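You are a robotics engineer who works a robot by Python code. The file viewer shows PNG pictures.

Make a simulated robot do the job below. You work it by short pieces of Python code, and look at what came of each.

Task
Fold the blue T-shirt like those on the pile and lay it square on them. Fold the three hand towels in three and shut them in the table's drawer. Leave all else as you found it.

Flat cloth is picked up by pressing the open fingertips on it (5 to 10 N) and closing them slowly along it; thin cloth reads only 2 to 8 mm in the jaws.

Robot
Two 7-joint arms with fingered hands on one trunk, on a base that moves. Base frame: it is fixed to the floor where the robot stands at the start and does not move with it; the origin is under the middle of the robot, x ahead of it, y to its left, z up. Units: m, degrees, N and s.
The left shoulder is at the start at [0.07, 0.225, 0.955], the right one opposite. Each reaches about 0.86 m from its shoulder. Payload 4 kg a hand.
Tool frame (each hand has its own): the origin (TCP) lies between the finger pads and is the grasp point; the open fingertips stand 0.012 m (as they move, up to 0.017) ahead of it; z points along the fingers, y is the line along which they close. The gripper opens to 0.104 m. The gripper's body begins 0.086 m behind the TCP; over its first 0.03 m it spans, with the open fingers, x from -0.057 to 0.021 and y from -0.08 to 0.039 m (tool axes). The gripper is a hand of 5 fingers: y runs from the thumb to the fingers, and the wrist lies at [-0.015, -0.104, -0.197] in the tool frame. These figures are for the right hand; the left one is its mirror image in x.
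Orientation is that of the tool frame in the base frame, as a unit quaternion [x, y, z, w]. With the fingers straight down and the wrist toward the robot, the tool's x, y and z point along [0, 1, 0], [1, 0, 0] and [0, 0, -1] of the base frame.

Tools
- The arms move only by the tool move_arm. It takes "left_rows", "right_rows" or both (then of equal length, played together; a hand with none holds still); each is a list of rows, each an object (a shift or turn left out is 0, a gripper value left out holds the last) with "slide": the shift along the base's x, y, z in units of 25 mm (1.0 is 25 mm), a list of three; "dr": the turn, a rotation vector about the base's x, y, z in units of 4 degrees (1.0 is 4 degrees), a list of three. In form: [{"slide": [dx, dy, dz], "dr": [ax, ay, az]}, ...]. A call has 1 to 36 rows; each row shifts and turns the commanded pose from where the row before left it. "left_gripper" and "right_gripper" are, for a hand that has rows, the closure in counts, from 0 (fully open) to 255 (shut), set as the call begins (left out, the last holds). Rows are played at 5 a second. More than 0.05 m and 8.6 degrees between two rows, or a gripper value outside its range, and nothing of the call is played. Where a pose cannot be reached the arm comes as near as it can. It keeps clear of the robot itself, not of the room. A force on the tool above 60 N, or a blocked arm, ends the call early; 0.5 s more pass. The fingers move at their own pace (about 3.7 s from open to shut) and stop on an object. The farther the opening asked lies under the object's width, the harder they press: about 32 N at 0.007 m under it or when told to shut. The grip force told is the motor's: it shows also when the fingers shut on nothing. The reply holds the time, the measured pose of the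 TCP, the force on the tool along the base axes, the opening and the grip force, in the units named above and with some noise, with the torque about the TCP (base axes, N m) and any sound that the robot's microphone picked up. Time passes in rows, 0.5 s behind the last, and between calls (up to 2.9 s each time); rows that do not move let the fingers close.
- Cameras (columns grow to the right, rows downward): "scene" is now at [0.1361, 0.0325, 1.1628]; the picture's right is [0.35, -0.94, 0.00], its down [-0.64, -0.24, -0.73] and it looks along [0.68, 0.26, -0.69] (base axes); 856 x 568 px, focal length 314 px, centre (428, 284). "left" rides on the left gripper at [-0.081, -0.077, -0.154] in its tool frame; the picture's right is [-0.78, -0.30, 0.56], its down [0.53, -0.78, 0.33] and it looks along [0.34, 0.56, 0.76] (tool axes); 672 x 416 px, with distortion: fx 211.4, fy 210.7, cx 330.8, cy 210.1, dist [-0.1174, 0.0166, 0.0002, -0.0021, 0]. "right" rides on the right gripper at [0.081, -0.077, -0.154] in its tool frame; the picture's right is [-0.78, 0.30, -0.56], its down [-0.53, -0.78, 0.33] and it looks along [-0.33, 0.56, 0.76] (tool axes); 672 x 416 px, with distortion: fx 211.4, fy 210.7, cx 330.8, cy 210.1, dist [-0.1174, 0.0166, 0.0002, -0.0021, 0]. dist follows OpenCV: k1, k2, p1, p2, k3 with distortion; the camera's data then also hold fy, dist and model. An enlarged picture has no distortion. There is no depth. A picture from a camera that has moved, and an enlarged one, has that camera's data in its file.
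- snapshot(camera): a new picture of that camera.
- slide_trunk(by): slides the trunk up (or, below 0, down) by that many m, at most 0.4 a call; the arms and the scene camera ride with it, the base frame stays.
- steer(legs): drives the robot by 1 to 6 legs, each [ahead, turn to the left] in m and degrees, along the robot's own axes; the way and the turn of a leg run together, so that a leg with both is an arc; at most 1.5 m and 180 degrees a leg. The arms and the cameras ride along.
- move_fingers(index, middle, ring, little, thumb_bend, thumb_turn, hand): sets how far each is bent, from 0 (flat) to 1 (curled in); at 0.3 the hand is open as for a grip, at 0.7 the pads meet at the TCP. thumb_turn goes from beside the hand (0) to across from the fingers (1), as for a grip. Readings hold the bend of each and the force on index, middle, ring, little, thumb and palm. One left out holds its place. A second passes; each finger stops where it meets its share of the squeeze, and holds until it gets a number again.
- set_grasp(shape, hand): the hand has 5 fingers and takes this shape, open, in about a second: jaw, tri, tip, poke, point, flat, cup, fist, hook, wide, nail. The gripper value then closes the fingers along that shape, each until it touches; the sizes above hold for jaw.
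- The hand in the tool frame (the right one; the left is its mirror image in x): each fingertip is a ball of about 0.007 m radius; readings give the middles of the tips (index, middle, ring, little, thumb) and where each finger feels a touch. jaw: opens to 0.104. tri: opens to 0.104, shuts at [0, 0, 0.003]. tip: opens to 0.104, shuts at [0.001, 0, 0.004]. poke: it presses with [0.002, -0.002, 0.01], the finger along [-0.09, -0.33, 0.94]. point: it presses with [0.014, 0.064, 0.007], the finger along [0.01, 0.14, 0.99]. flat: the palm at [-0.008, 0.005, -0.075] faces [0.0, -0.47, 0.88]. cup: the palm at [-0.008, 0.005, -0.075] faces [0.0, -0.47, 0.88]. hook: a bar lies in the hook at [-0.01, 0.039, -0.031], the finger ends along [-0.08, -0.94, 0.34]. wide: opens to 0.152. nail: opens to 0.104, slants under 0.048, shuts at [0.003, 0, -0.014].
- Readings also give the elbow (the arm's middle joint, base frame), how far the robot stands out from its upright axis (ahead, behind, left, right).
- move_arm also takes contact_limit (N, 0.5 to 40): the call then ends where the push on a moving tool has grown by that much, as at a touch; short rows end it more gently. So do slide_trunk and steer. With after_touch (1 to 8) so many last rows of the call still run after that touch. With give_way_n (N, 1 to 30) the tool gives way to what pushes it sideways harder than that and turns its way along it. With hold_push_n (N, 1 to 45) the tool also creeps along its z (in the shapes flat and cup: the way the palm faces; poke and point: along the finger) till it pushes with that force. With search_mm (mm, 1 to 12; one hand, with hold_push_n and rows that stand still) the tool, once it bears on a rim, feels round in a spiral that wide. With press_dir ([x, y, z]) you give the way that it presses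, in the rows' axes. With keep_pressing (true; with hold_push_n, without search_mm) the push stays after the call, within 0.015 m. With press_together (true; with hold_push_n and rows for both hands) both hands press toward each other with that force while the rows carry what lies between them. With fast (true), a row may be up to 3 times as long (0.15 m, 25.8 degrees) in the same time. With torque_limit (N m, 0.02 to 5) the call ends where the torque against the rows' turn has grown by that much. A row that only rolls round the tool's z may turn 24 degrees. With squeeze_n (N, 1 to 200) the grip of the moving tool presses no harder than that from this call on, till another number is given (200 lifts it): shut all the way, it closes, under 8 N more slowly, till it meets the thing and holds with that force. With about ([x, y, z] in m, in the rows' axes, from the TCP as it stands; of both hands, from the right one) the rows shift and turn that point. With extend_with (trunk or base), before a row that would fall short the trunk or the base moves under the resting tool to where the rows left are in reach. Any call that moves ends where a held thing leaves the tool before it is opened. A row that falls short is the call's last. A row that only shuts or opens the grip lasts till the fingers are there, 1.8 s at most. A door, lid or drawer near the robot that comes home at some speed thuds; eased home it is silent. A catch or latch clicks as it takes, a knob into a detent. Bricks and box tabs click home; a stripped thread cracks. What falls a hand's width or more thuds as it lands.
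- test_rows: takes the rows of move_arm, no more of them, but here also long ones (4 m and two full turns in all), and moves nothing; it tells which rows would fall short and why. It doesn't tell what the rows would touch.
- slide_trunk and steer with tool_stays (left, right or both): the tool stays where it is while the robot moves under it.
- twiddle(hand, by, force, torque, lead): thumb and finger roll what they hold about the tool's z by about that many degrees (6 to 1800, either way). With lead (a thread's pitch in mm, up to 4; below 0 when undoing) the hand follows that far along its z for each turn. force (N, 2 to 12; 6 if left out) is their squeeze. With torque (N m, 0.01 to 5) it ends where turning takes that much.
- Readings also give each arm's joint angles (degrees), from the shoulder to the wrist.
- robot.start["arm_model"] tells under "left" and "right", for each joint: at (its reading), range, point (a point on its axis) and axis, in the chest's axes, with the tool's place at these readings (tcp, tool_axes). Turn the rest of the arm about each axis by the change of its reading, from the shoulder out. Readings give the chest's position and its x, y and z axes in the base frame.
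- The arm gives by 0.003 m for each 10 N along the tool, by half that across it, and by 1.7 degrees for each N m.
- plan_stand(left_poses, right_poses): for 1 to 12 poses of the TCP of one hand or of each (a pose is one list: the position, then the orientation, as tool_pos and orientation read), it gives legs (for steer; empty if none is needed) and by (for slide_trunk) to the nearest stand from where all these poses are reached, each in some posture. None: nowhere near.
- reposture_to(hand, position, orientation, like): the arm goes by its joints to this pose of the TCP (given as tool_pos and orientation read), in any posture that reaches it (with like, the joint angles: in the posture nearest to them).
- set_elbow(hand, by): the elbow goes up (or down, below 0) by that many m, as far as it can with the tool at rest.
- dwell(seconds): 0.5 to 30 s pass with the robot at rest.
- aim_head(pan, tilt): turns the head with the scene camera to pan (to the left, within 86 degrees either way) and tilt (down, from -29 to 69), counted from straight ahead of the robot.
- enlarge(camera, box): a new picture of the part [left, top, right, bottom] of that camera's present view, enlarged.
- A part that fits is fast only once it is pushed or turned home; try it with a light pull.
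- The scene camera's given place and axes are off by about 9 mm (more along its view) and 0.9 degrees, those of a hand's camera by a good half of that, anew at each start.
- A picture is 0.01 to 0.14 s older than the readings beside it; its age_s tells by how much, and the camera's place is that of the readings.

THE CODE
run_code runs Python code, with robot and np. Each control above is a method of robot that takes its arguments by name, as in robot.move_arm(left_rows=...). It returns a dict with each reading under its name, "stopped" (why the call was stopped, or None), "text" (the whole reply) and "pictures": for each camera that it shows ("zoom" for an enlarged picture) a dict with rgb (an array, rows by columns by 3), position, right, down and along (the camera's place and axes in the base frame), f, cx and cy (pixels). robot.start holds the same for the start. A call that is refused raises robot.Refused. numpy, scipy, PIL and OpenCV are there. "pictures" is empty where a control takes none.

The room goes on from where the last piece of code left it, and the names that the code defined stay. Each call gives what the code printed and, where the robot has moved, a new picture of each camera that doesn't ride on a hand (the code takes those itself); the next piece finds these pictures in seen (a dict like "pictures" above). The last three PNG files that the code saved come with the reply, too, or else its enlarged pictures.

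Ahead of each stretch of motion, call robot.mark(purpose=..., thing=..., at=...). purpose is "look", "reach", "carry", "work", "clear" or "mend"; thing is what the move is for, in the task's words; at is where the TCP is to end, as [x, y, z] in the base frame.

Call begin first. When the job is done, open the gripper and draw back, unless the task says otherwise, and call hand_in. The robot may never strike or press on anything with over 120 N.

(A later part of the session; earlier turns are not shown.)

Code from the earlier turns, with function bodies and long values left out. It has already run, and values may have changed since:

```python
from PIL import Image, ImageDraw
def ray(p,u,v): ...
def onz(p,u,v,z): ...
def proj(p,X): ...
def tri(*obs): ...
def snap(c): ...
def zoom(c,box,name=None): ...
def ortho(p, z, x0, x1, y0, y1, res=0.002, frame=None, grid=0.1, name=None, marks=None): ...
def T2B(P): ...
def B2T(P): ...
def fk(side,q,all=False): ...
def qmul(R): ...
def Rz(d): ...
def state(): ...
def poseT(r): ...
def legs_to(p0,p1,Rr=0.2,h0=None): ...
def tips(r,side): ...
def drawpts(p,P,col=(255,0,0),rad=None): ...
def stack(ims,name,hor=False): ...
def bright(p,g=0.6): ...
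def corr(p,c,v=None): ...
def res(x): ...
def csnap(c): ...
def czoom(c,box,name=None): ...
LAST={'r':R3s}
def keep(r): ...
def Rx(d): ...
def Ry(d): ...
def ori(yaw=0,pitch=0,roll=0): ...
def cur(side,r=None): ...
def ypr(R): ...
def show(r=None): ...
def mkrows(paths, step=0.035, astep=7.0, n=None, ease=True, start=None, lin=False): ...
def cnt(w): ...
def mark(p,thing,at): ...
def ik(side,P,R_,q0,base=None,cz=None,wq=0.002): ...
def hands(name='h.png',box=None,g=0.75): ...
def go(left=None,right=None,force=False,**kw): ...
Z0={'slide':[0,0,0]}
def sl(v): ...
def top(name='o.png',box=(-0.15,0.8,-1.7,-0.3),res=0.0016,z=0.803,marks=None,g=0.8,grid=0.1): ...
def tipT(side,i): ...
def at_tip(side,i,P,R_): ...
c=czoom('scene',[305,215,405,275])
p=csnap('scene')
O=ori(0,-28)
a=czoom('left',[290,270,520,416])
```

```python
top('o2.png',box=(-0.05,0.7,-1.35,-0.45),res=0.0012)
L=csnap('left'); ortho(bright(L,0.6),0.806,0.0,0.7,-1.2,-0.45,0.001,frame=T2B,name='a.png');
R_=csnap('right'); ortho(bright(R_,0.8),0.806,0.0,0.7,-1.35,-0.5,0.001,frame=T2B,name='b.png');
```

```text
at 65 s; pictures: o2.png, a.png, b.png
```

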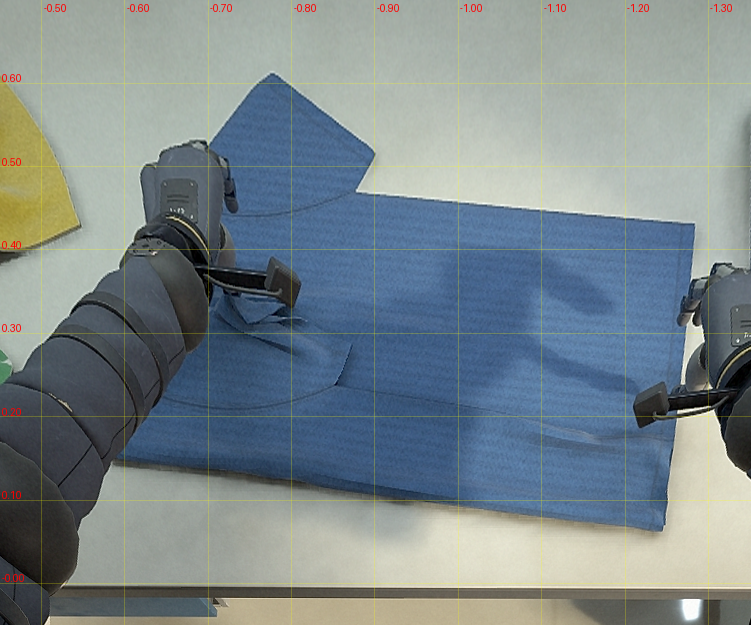

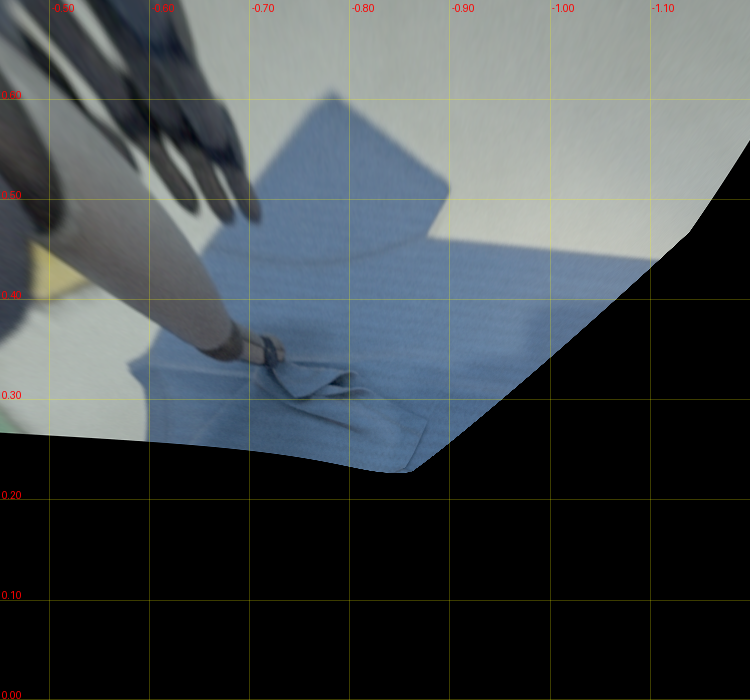

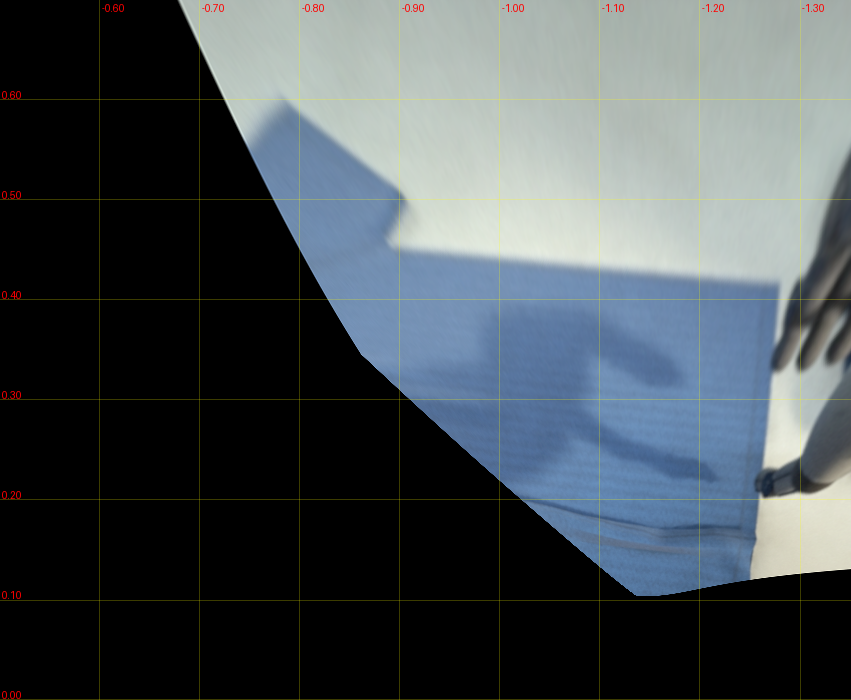

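```python
mark('mend','blue T-shirt',[0.10,-0.67,0.83])
O=ori(0,-20)
r=go(left=[at_tip('left',4,[0.30,-0.735,0.865],ori(0,-26)),at_tip('left',4,[0.17,-0.675,0.86],O),at_tip('left',4,[0.152,-0.668,0.8125],O)],step=0.025,astep=4,quiet=True)
r=go(left=[at_tip('left',4,[0.076,-0.672,0.8125],O)],step=0.012)
top('o2.png',box=(-0.05,0.7,-1.35,-0.45),res=0.0012)
L=csnap('left'); ortho(bright(L,0.6),0.806,0.0,0.7,-1.2,-0.45,0.001,frame=T2B,name='a.png');
```

```text
t 69.3 stopped: None | base [-0.451 -0.961 -0.1  ] chest z 1.3056
  left [ 0.1067 -0.6718  0.8273] ypr [  0.1 -20.2  -0.2] F [ 5.5 -1.7  7.3] w 0.0498 g 0.0 ff [0.0, 0.0, 0.0, 0.0, 0.0, 0.0] q [31.3, 54.2, -72.5, 94.4, -18.4, -38.3, 94.5] elb [-0.26 -0.48  1.13]
  right [ 0.2347 -1.2511  0.8474] ypr [ -0.3 -25.1   0.3] F [ 2.7 -1.5 -1.8] w 0.0515 g 0.2 ff [0.0, 0.0, 0.0, 0.1, 0.1, 0.0] q [32.5, 36.5, -51.0, 70.2, -7.8, -24.9, 67.0] elb [-0.22 -1.37  1.08]
   ["left joints allow a turn about the tool's z of: [310.0, -230.0]"]
at 69 s; pictures: scene, o2.png, a.png
```

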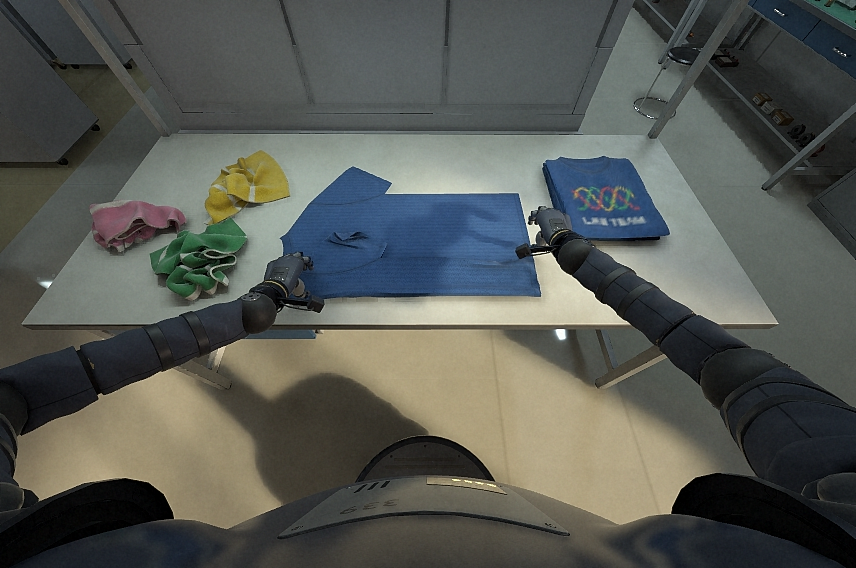

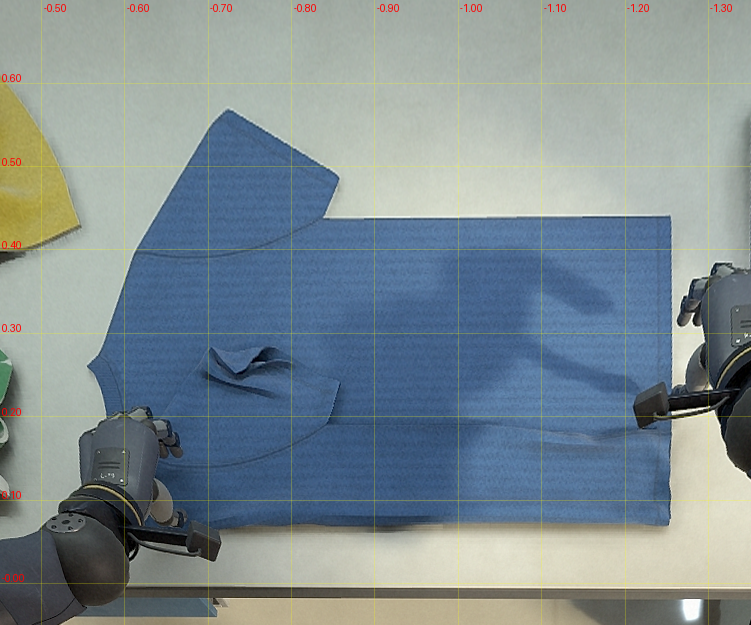

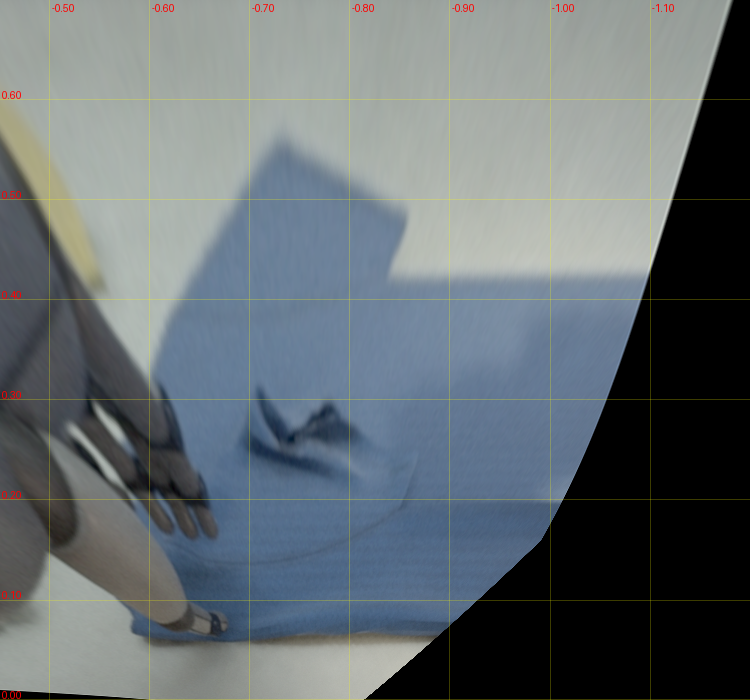

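```python
CL=np.array([0.528,-0.729]); CR=np.array([0.409,-1.228]); DX=0.243; DZ=0.12
mark('reach','blue T-shirt',[*CL,0.813])
r=go(left=[([0.11,-0.675,0.87],ori(0,-18)),([CL[0]-DX,CL[1],0.86+DZ],ori())],right=[([0.225,-1.247,0.88],ori(0,-20)),([CR[0]-DX,CR[1],0.86+DZ],ori())],lg=cnt(0.036),rg=cnt(0.036),quiet=True)
r=keep(robot.steer(legs=[[DX,0]])); show()
r=keep(robot.slide_trunk(by=-DZ)); show()
top('o2.png',box=(-0.05,0.7,-1.35,-0.45),res=0.0012)
hands()
```

```text
t 73.5 stopped: None | base [-0.204 -0.96   0.2  ] chest z 1.306
  left [ 0.5312 -0.7276  0.9752] ypr [0.2 0.6 0.1] F [ 1.  -1.4  1.6] w 0.0353 g 0.1 ff [0.0, 0.0, 0.0, 0.0, 0.0, 0.0] q [69.8, 30.8, -75.6, 60.8, 52.3, -53.6, 36.4] elb [ 0.15 -0.58  1.21]
  right [ 0.4147 -1.2267  0.9782] ypr [ 0.5  0.2 -0.1] F [ 1.6  0.2 -0.2] w 0.0344 g 0.0 ff [0.0, 0.0, 0.0, 0.0, 0.0, 0.1] q [54.3, 50.0, -62.7, 95.4, 42.4, -62.9, 45.5] elb [ 0.06 -1.43  1.18]
t 75.5 stopped: None | base [-0.204 -0.96   0.2  ] chest z 1.1855
  left [ 0.5285 -0.7274  0.8586] ypr [0.2 0.3 0.1] F [ 0.6 -0.8  0.2] w 0.0353 g 0.1 ff [0.1, 0.1, 0.0, 0.0, 0.0, 0.0] q [69.9, 30.9, -75.6, 60.9, 52.2, -53.8, 36.5] elb [ 0.15 -0.58  1.09]
  right [ 0.4123 -1.2268  0.8614] ypr [ 0.5 -0.1 -0.2] F [ 1.6 -0.3  0. ] w 0.0344 g 0.1 ff [0.1, 0.1, 0.0, 0.0, 0.1, 0.0] q [54.6, 50.1, -62.9, 95.5, 42.5, -63.0, 45.6] elb [ 0.06 -1.43  1.06]
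at 76 s; pictures: scene, o2.png, h.png
```

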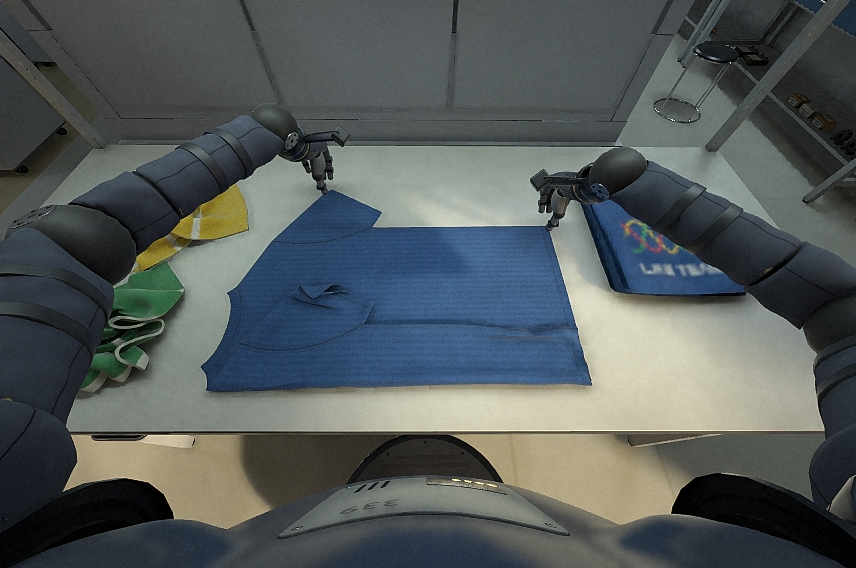

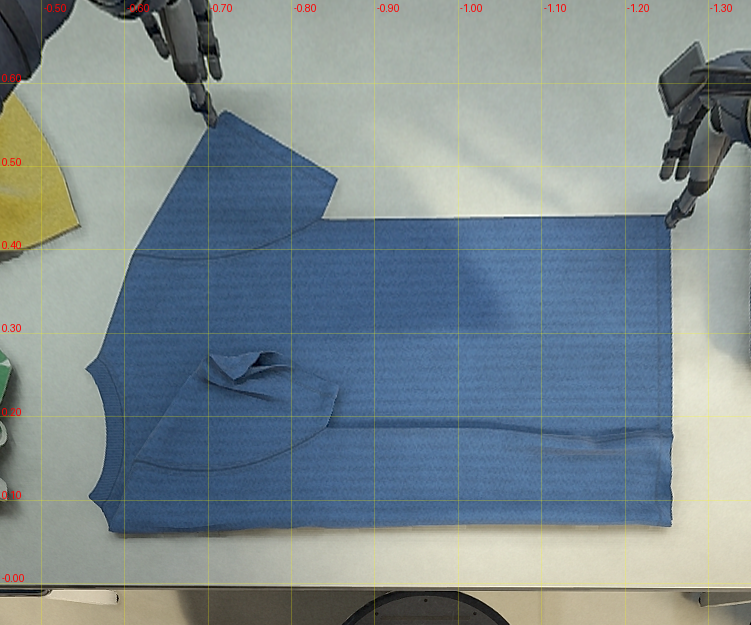

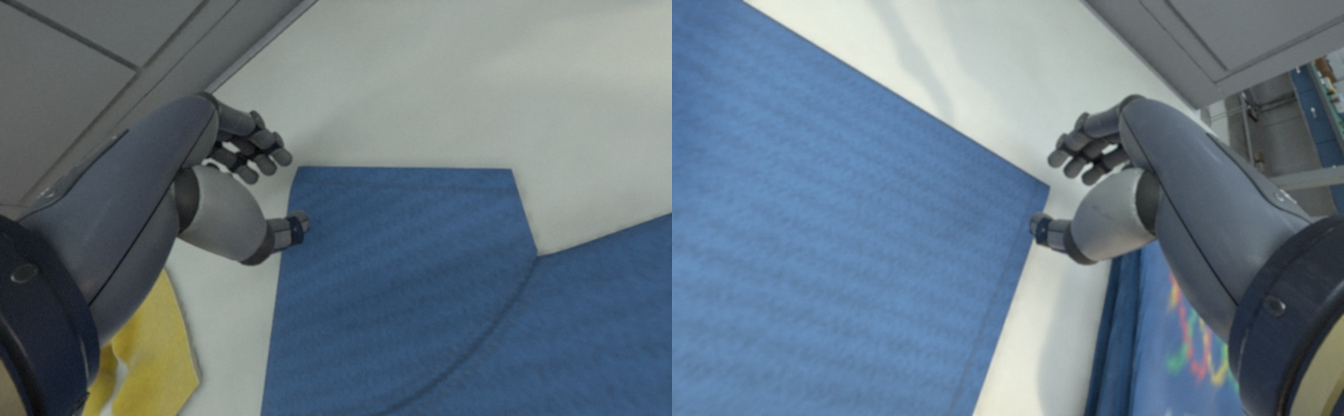

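```python
pl=czoom('left',[190,110,530,400]); pr=czoom('right',[661-530,110,661-190,400])
A=B2T(onz(pl,298,167,0.804)); D=B2T(onz(pr,1050-672,186,0.804)); print(A,D)
def pinch(sides,comp=None,push=6,w=0.036,nclose=None,pre=6):
    # press, then shut while shifting by comp[side] (table frame)
    if pre:
        r=keep(robot.move_arm(**{s+'_rows':[Z0]*pre for s in sides},hold_push_n=push))
        print('pressed',[(s,cur(s)[0].round(4),r[s+'_contact_force'][2]) for s in sides],r['stopped'])
    n=nclose or int(np.ceil(w/0.028/0.2))
    kw={}
    for s in sides:
        c=np.array(comp[s],float)/n if comp and s in comp else np.zeros(3)
        kw[s+'_rows']=[sl(c)]*n+[Z0]*3; kw[s+'_gripper']=255
    r=keep(robot.move_arm(**kw,hold_push_n=push)); show(); return r
CL=np.array([A[0]-0.040,A[1]-0.005]); CR=np.array([D[0]-0.032,D[1]+0.026]); print(CL,CR)
r=go(left=[([*CL,0.818],ori())],right=[([*CR,0.818],ori())],step=0.02,quiet=True)
mark('work','blue T-shirt',[CL[0]-0.017,CL[1],0.813])
r=pinch(['left','right'],comp={'left':[-0.017,0,0],'right':[-0.017,0,0]})
top('o2.png',box=(-0.05,0.7,-1.35,-0.45),res=0.0012)
hands(box=[250,170,450,340])
```

```text
[ 0.56334053 -0.71965429  0.804     ] [ 0.43735454 -1.25039359  0.804     ]
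[ 0.52334053 -0.72465429] [ 0.40535454 -1.22439359]
pressed [('left', array([ 0.5234, -0.7248,  0.8153]), 6.3), ('right', array([ 0.4047, -1.2245,  0.8128]), 4.4)] None
t 81.0 stopped: None | base [-0.204 -0.96   0.2  ] chest z 1.1855
  left [ 0.5057 -0.7249  0.8148] ypr [ 0.1 -0.2 -0. ] F [ 2.7 -2.2  6.7] w 0.0 g 31.5 ff [0.0, 0.1, 0.0, 0.0, 0.0, 0.0] q [64.5, 33.1, -75.6, 64.8, 47.4, -50.4, 40.7] elb [ 0.13 -0.57  1.07]
  right [ 0.3874 -1.2238  0.8137] ypr [ 0.1 -0.2 -0.1] F [2.7 0.7 4.5] w 0.0 g 32.1 ff [0.0, 0.0, 0.1, 0.0, 0.1, 0.0] q [47.9, 50.8, -63.5, 97.3, 36.1, -59.2, 50.3] elb [ 0.04 -1.43  1.04]
   ["left joints allow a turn about the tool's z of: [60.0, -80.0]", "right joints allow a turn about the tool's z of: [160.0, -140.0]"]
at 81 s; pictures: scene, o2.png, h.png
```

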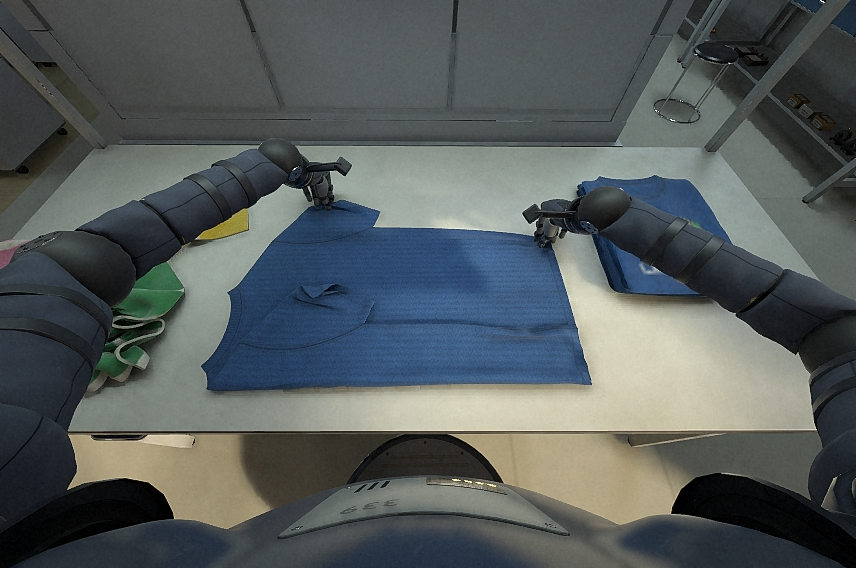

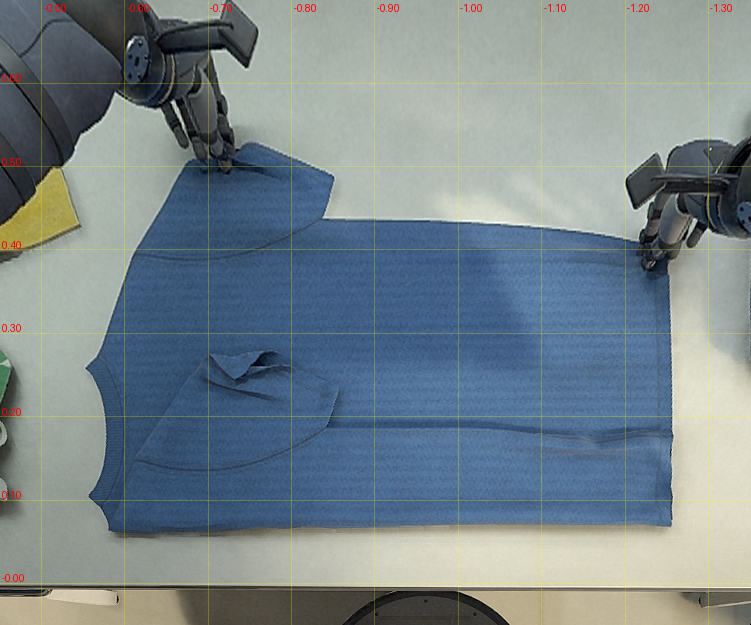

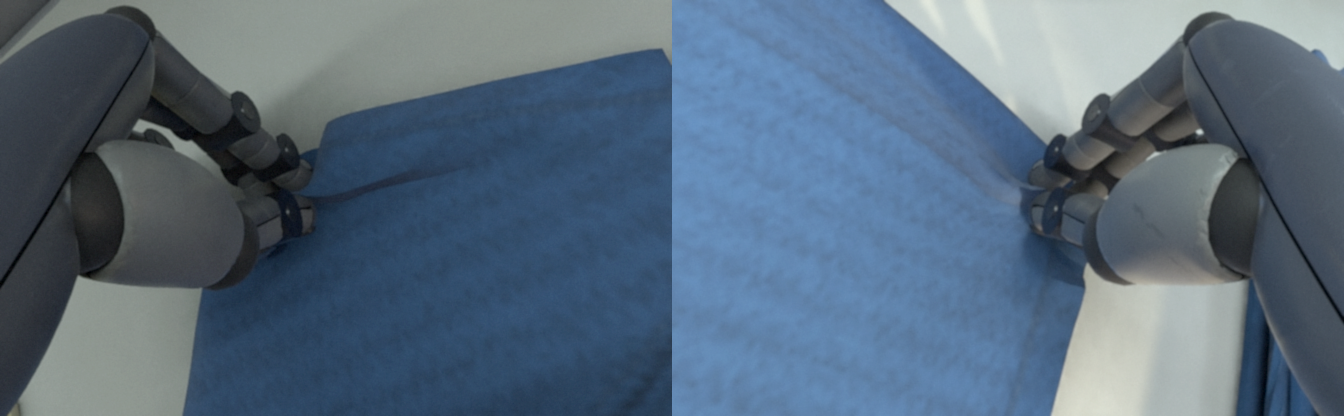

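```python
mark('work','blue T-shirt',[0.185,-0.725,0.83])
yl,yr=-0.724,-1.223
r=go(left=[([0.475,yl,0.875],ori()),([0.41,yl,0.925],ori()),([0.34,yl,0.945],ori())],
     right=[([0.38,yr,0.838],ori()),([0.362,yr,0.853],ori()),([0.34,yr,0.858],ori())],step=0.02)
hands(box=[230,120,560,380])
```

```text
t 84.2 stopped: None | base [-0.204 -0.96   0.2  ] chest z 1.1857
  left [ 0.3405 -0.7237  0.9408] ypr [-0.3  0.4 -0. ] F [ 0.5 -0.8  1.3] w 0.0 g 31.9 ff [0.1, 0.0, 0.0, 0.0, 0.0, 0.1] q [66.8, 58.3, -70.6, 116.2, 48.4, -74.1, 58.2] elb [ 0.04 -0.46  1.12]
  right [ 0.3404 -1.2237  0.8556] ypr [ 0.1  0.3 -0.1] F [ 0.9  0.7 -0.3] w 0.0 g 32.2 ff [0.1, 0.0, 0.0, 0.0, 0.0, 0.0] q [47.3, 57.9, -61.1, 111.3, 38.1, -66.1, 54.2] elb [ 0.02 -1.46  1.06]
   ["left joints allow a turn about the tool's z of: [210.0, -120.0]", "right joints allow a turn about the tool's z of: [130.0, -200.0]"]
at 84 s; pictures: scene, h.png
```

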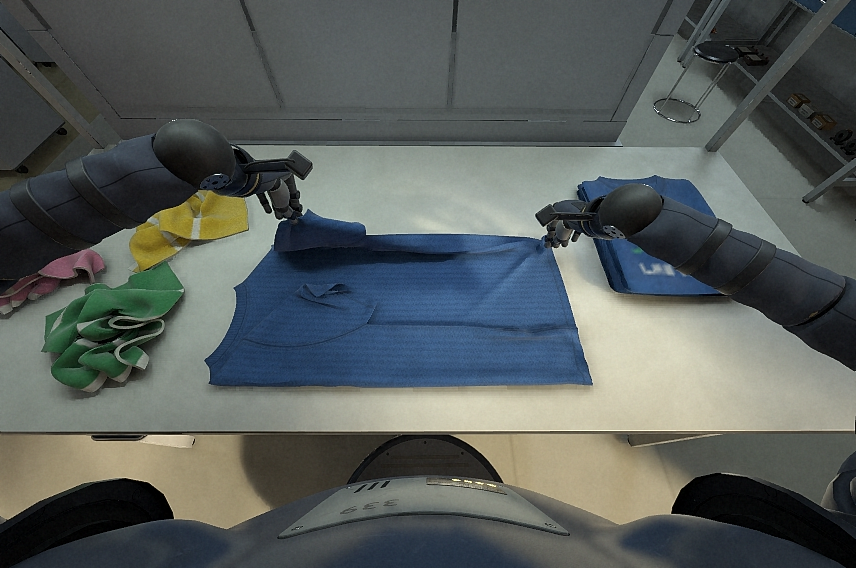

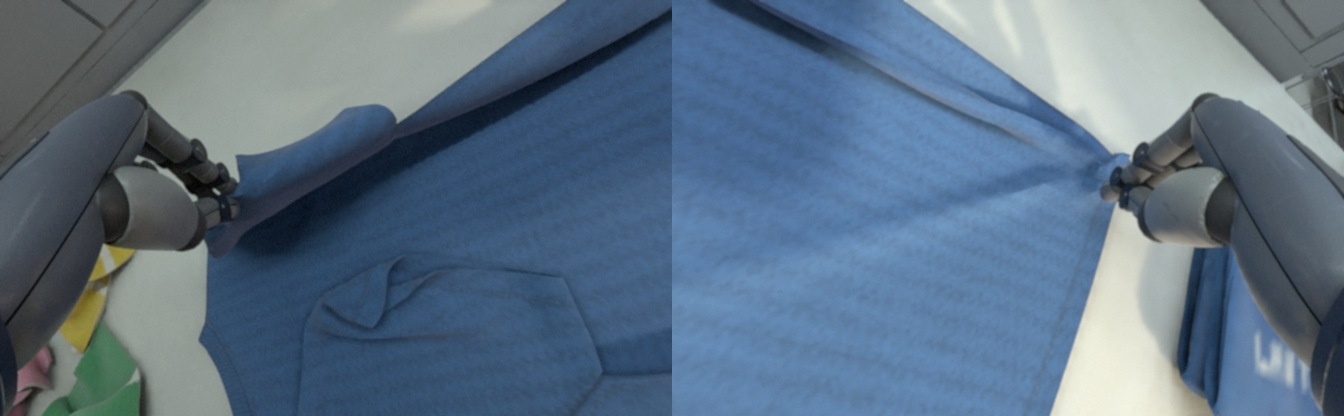

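```python
r=go(left=[([0.265,yl,0.915],ori()),([0.205,yl,0.862],ori())],
     right=[([0.32,yr,0.852],ori()),([0.303,yr,0.842],ori())],step=0.02)
top('o2.png',box=(-0.02,0.5,-1.35,-0.5),res=0.001,z=0.808)
hands(box=[230,60,600,380])
```

```text
t 88.1 stopped: None | base [-0.204 -0.96   0.2  ] chest z 1.1869
  left [ 0.2046 -0.7246  0.8622] ypr [0.1 0.  0. ] F [ 1.4 -0.8  1. ] w 0.0 g 31.7 ff [0.0, 0.0, 0.0, 0.0, 0.0, 0.1] q [50.2, 70.4, -77.9, 138.4, 26.0, -71.3, 76.8] elb [-0.03 -0.43  1.11]
  right [ 0.3035 -1.2222  0.8414] ypr [ 0.2 -0.1  0.4] F [ 3.7 -0.6  1.5] w 0.0008 g 2.8 ff [0.0, 0.0, 0.1, 0.0, 0.0, 0.1] q [42.1, 61.9, -61.4, 117.8, 33.6, -64.4, 59.3] elb [-0.01 -1.47  1.07]
   ["left joints allow a turn about the tool's z of: [240.0, -90.0]", "right joints allow a turn about the tool's z of: [120.0, -210.0]"]
at 88 s; pictures: scene, o2.png, h.png
```

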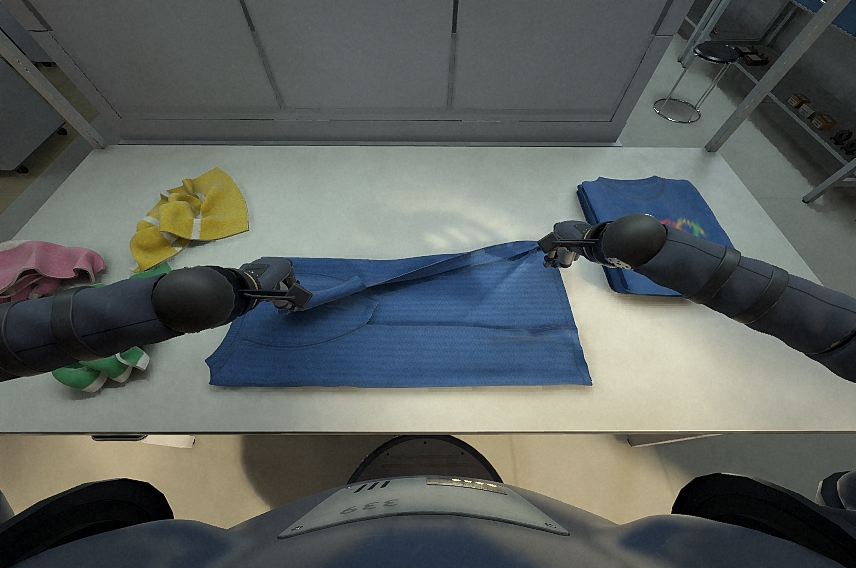

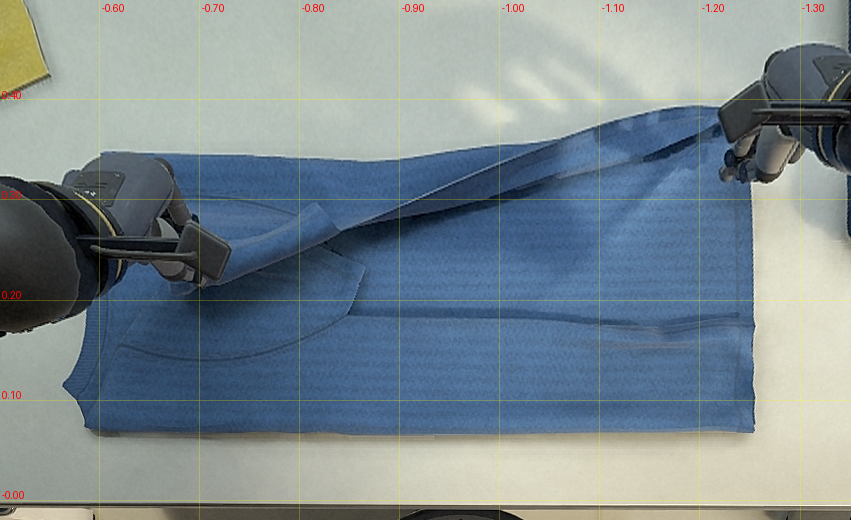

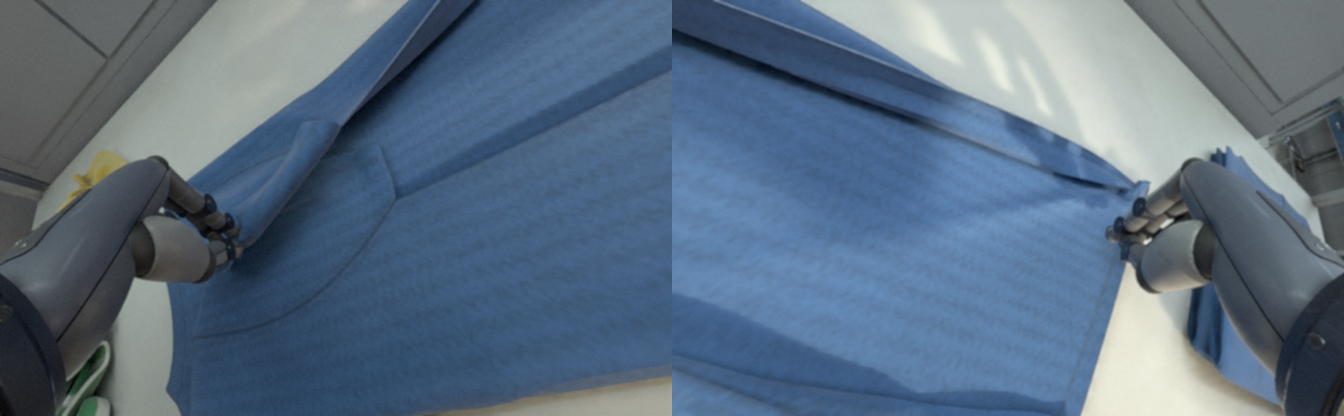

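```python
r=LAST['r'];print(r['right_fingertips'],r['right_bend'],r['left_fingertips'],r['left_bend'])
a=czoom('right',[250,190,400,290]); Image.fromarray(bright(a)['rgb']).resize((1008,624),Image.LANCZOS).save('a.png')
b=czoom('scene',[470,210,600,297]); Image.fromarray(bright(b,0.6)['rgb']).save('b.png')
c=czoom('left',[280,170,430,290]); Image.fromarray(bright(c,0.55)['rgb']).save('c.png')
```

```text
[[0.0104, 0.0015, 0.0046], [-0.0117, 0.0018, 0.0044], [-0.0273, 0.0041, 0.0014], [-0.0431, 0.0059, -0.0126], [-0.0006, 0.0005, -0.0039]] [0.7, 0.71, 0.71, 0.71, 0.65, 1.0] [[-0.0057, 0.0044, 0.0038], [0.0095, 0.0022, 0.004], [0.0284, -0.0008, 0.0012], [0.0424, 0.0012, -0.0118], [0.0009, -0.0092, 0.0039]] [0.69, 0.71, 0.72, 0.72, 0.7, 1.0]
at 88 s; pictures: a.png, b.png, c.png
```

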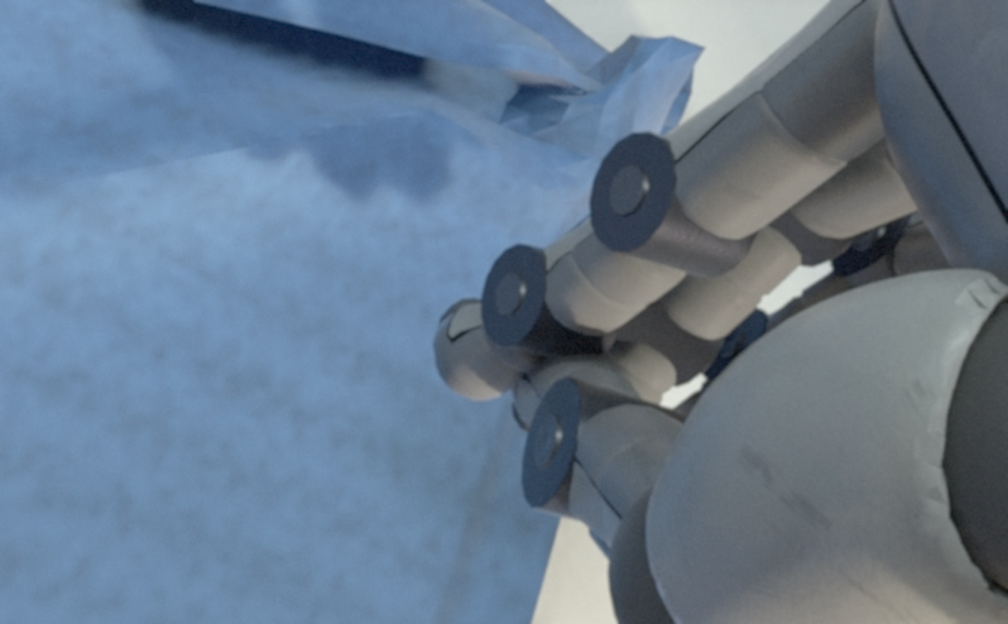

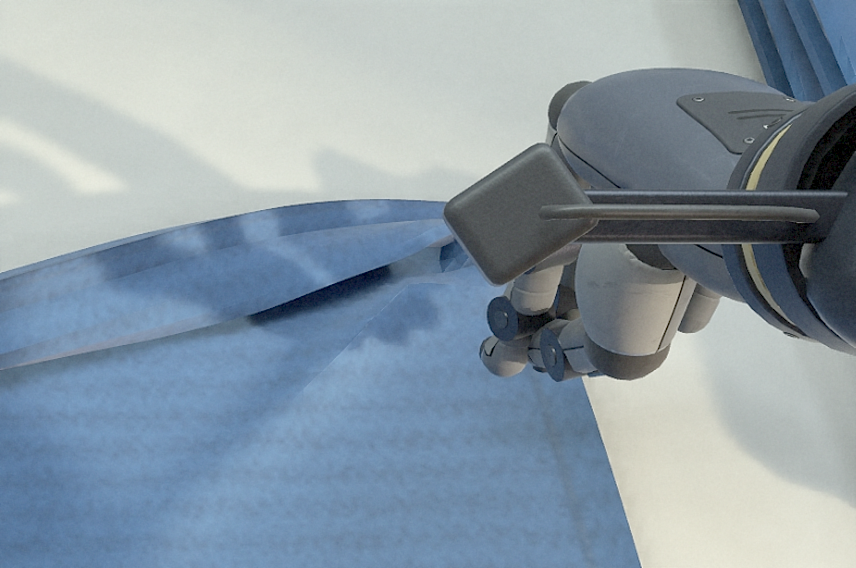

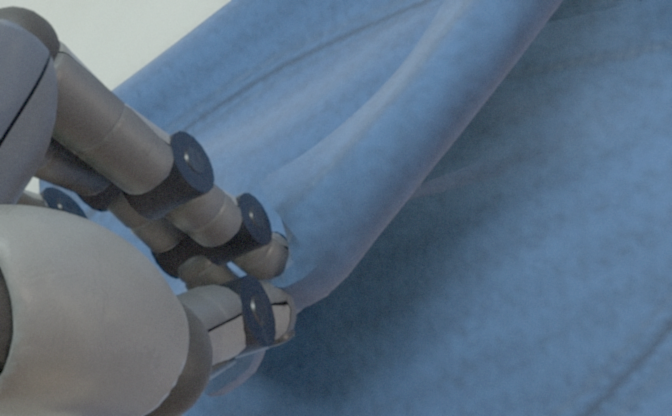

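```python
mark('mend','blue T-shirt',[0.385,-1.222,0.82])
r=go(right=[([0.33,-1.222,0.865],ori()),([0.385,-1.222,0.865],ori())],rg=cnt(0.05),step=0.015,still=4,squeeze_n=12)
a=czoom('right',[230,190,400,320]); Image.fromarray(bright(a)['rgb']).save('a.png')
b=czoom('scene',[470,205,600,292]); Image.fromarray(bright(b,0.6)['rgb']).save('b.png')
print(r['right_fingertips'])
```

```text
t 90.9 stopped: None | base [-0.204 -0.96   0.2  ] chest z 1.1862
  left [ 0.2051 -0.7243  0.8624] ypr [0.1 0.  0. ] F [ 1.4 -0.6  0.7] w 0.0 g 32.0 ff [0.0, 0.0, 0.0, 0.0, 0.0, 0.1] q [50.3, 70.4, -77.8, 138.4, 26.2, -71.4, 76.7] elb [-0.03 -0.43  1.11]
  right [ 0.3849 -1.2221  0.8654] ypr [-0.3  0.  -0.2] F [-0.8 -0.1 -1.8] w 0.0501 g 0.0 ff [0.0, 0.0, 0.0, 0.0, 0.0, 0.0] q [51.7, 52.7, -61.2, 102.5, 40.3, -65.9, 49.7] elb [ 0.04 -1.44  1.06]
   ["right joints allow a turn about the tool's z of: [140.0, -180.0]"]
[[0.0059, 0.0324, 0.0036], [-0.0104, 0.0331, 0.0037], [-0.0276, 0.0336, -0.0003], [-0.0428, 0.0338, -0.012], [-0.0003, -0.0332, 0.0031]]
at 91 s; pictures: scene, a.png, b.png
```

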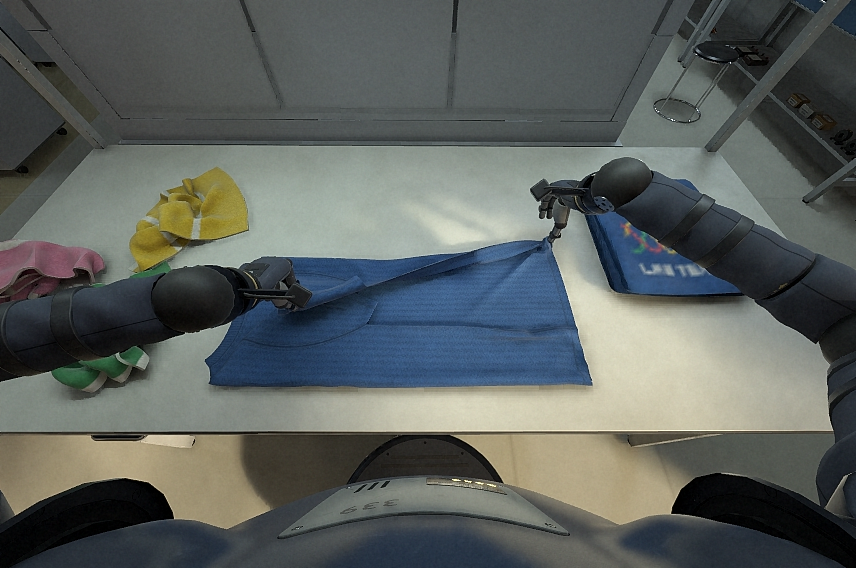

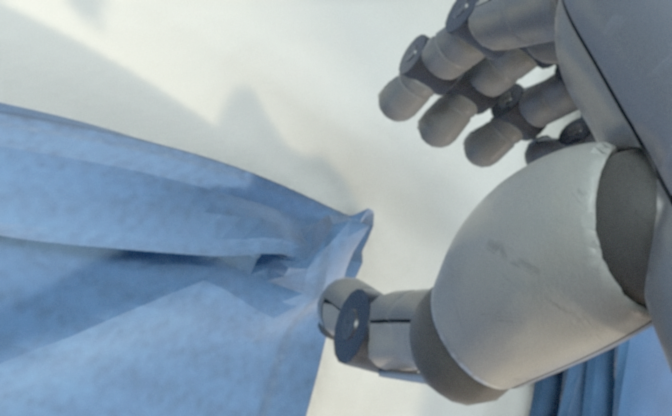

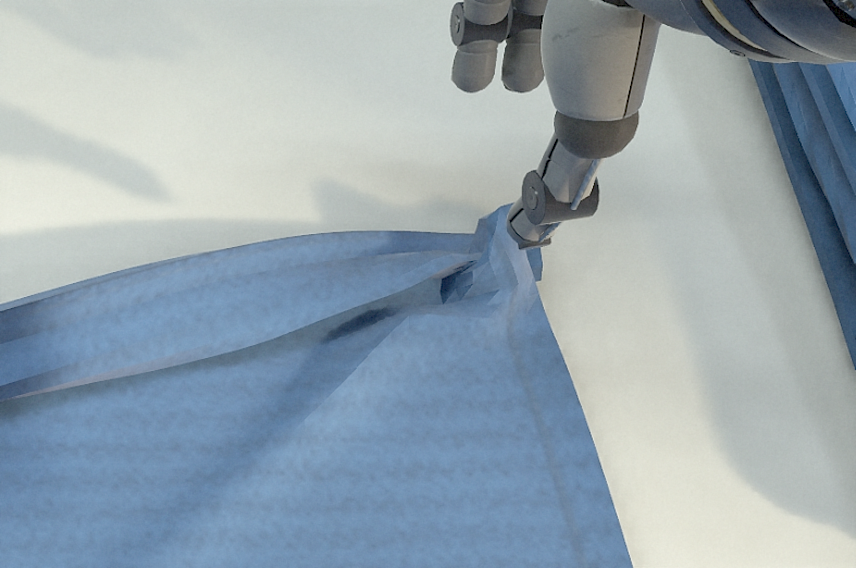

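```python
def T3(*o):
    X,e=tri(*o); return B2T(X).round(4),e
print(T3((b,505,206),(a,370,210)))
print(T3((b,443,280),(a,258,258)))
print(T3((b,405,316),(a,205,281)))
print(T3((b,540,280),(a,355,277)))
for u,v in [(380,232),(200,260),(0,300),(545,300),(630,560)]: print(B2T(onz(b,u,v,0.81)).round(3))
```

```text
(array([ 0.3911, -1.2359,  0.8248]), [0.0013, 0.0013])
(array([ 0.3587, -1.2065,  0.8243]), [0.0006, 0.0006])
(array([ 0.3469, -1.1941,  0.8199]), [0.0006, 0.0006])
(array([ 0.3736, -1.2498,  0.8057]), [0.0004, 0.0004])
[ 0.391 -1.196  0.81 ]
[ 0.379 -1.131  0.81 ]
[ 0.361 -1.06   0.81 ]
[ 0.361 -1.247  0.81 ]
[ 0.258 -1.252  0.81 ]
at 91 s; pictures: none, as the robot has not moved
```

```python
def curve3(pa,A,pb,B):
    # points A in picture pa against polyline B in pb
    B=np.array(B,float); s=np.linspace(0,len(B)-1,200); BB=np.stack([np.interp(s,np.arange(len(B)),B[:,k]) for k in(0,1)],1)
    for u,v in A:
        best=min((tri((pa,u,v),(pb,*q)) for q in BB),key=lambda t:t[1][0]+t[1][1])
        print((u,v),B2T(best[0]).round(4),best[1])
curve3(a,[(0,237),(70,245),(130,252),(200,257)],b,[(0,398),(100,375),(200,358),(270,340),(330,316),(400,290),(443,275)])
Image.fromarray(bright(czoom('right',[170,180,345,300]),1.1)['rgb']).resize((1008,624),Image.LANCZOS).save('a.png')
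```

```text
(0, 237) [ 0.3346 -1.139   0.8201] [0.0, 0.0]
(70, 245) [ 0.3398 -1.1551  0.8215] [0.0001, 0.0001]
(130, 252) [ 0.3438 -1.1697  0.8265] [0.0001, 0.0001]
(200, 257) [ 0.3505 -1.1879  0.8283] [0.0001, 0.0001]
at 91 s; pictures: a.png
```

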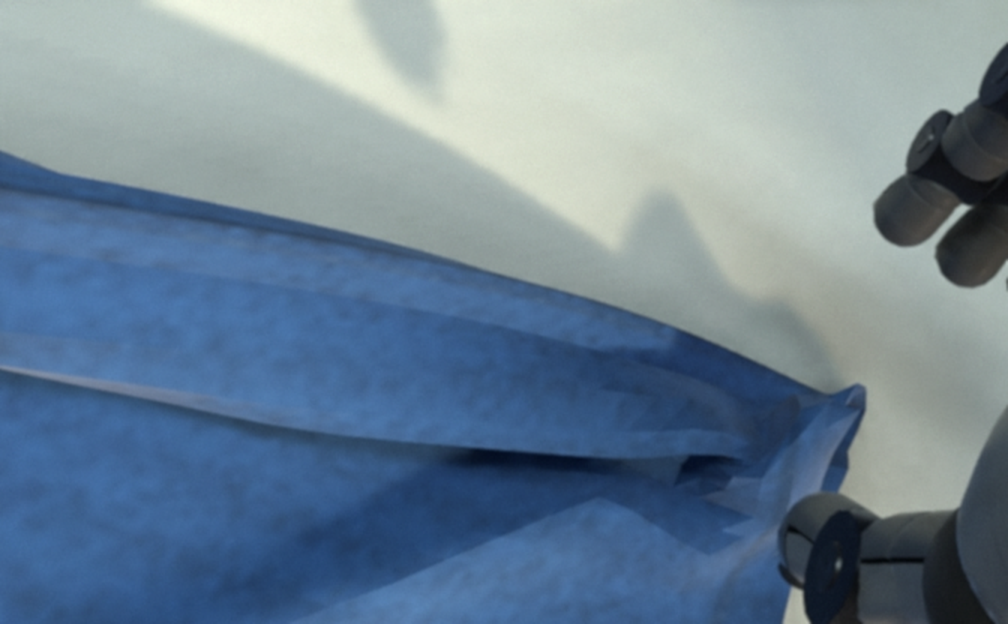

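```python
O=ori(0,-30)
mark('mend','blue T-shirt',[0.36,-1.176,0.828])
r=go(right=[([0.352,-1.176,0.852],O),([0.351,-1.176,0.832],O),([0.359,-1.176,0.830],O)],rg=cnt(0.034),step=0.012,astep=5,quiet=True)
print(B2T(tips(r,'right')).round(4))
a=czoom('right',[220,190,400,320]); a1=bright(a,1)['rgb']
r=keep(robot.move_arm(right_rows=[Z0]*8,right_gripper=255,squeeze_n=12)); show(); print(r['right_fingertips'])
a=czoom('right',[220,190,400,320]); stack([a1,a['rgb']],'a.png',hor=True)
```

```text
[[ 0.382  -1.1702  0.8382]
 [ 0.3813 -1.1876  0.8385]
 [ 0.3796 -1.2047  0.8413]
 [ 0.3765 -1.2205  0.8536]
 [ 0.3392 -1.1759  0.8141]]
t 96.3 stopped: None | base [-0.204 -0.96   0.2  ] chest z 1.1862
  left [ 0.205  -0.7244  0.8624] ypr [0.1 0.  0. ] F [ 1.4 -0.6  0.7] w 0.0 g 31.8 ff [0.0, 0.0, 0.0, 0.1, 0.0, 0.1] q [50.3, 70.4, -77.8, 138.4, 26.2, -71.4, 76.7] elb [-0.03 -0.43  1.11]
  right [ 0.3588 -1.1766  0.8301] ypr [  0.1 -30.   -0.2] F [ 0.1  0.5 -2.4] w 0.0 g 11.8 ff [0.1, 0.1, 0.1, 0.0, 0.0, 0.1] q [29.5, 52.0, -62.3, 113.9, -17.6, -55.6, 82.9] elb [-0.02 -1.43  1.  ]
   ["right joints allow a turn about the tool's z of: [130.0, -80.0]"]
[[0.0075, 0.0031, 0.004], [-0.0116, 0.0014, 0.0054], [-0.0281, 0.0001, 0.0001], [-0.0436, 0.0002, -0.0114], [-0.0012, -0.0045, 0.0031]]
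at 96 s; pictures: scene, a.png
```

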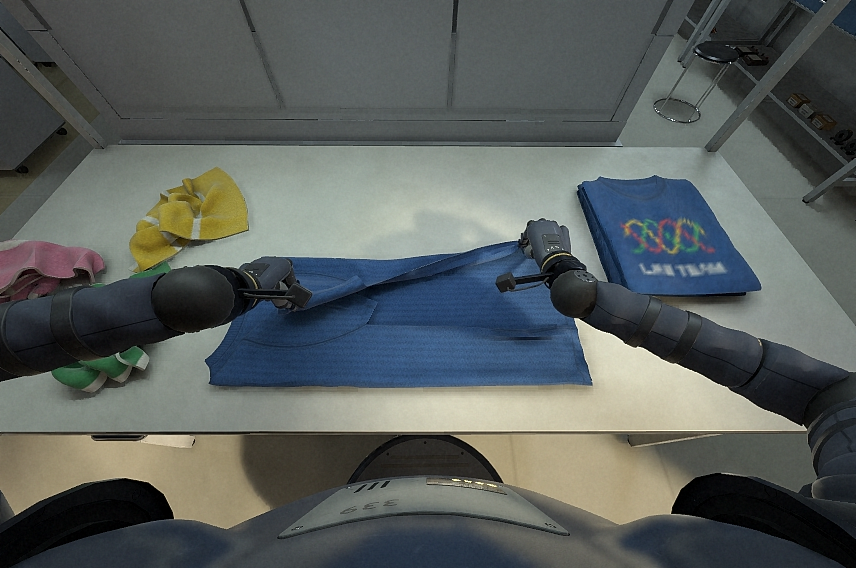

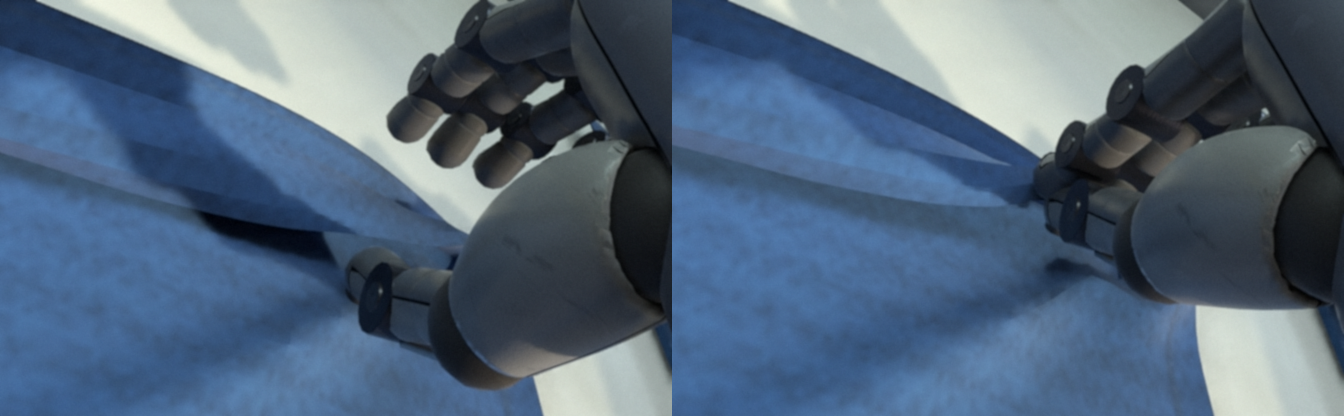

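```python
mark('work','blue T-shirt',[0.26,-1.18,0.83])
r=go(right=[([0.345,-1.177,0.845],O),([0.315,-1.178,0.85],ori(0,-25))],step=0.012,astep=5)
a=czoom('right',[200,160,420,330]); Image.fromarray(a['rgb']).save('a.png')
```

```text
t 98.0 stopped: None | base [-0.204 -0.96   0.2  ] chest z 1.1862
  left [ 0.2051 -0.7244  0.8624] ypr [0.1 0.  0. ] F [ 1.5 -0.5  0.6] w 0.0 g 32.2 ff [0.1, 0.0, 0.0, 0.0, 0.1, 0.0] q [50.3, 70.4, -77.8, 138.4, 26.2, -71.4, 76.7] elb [-0.03 -0.43  1.11]
  right [ 0.3152 -1.1778  0.8497] ypr [ -0.3 -25.    0.4] F [ 3.8 -0.8 -0.7] w 0.0 g 3.1 ff [0.1, 0.0, 0.0, 0.2, 0.0, 0.0] q [28.8, 57.2, -61.4, 124.1, -9.5, -61.7, 79.7] elb [-0.03 -1.45  1.02]
   ["right joints allow a turn about the tool's z of: [100.0, -60.0]"]
at 98 s; pictures: scene, a.png
```

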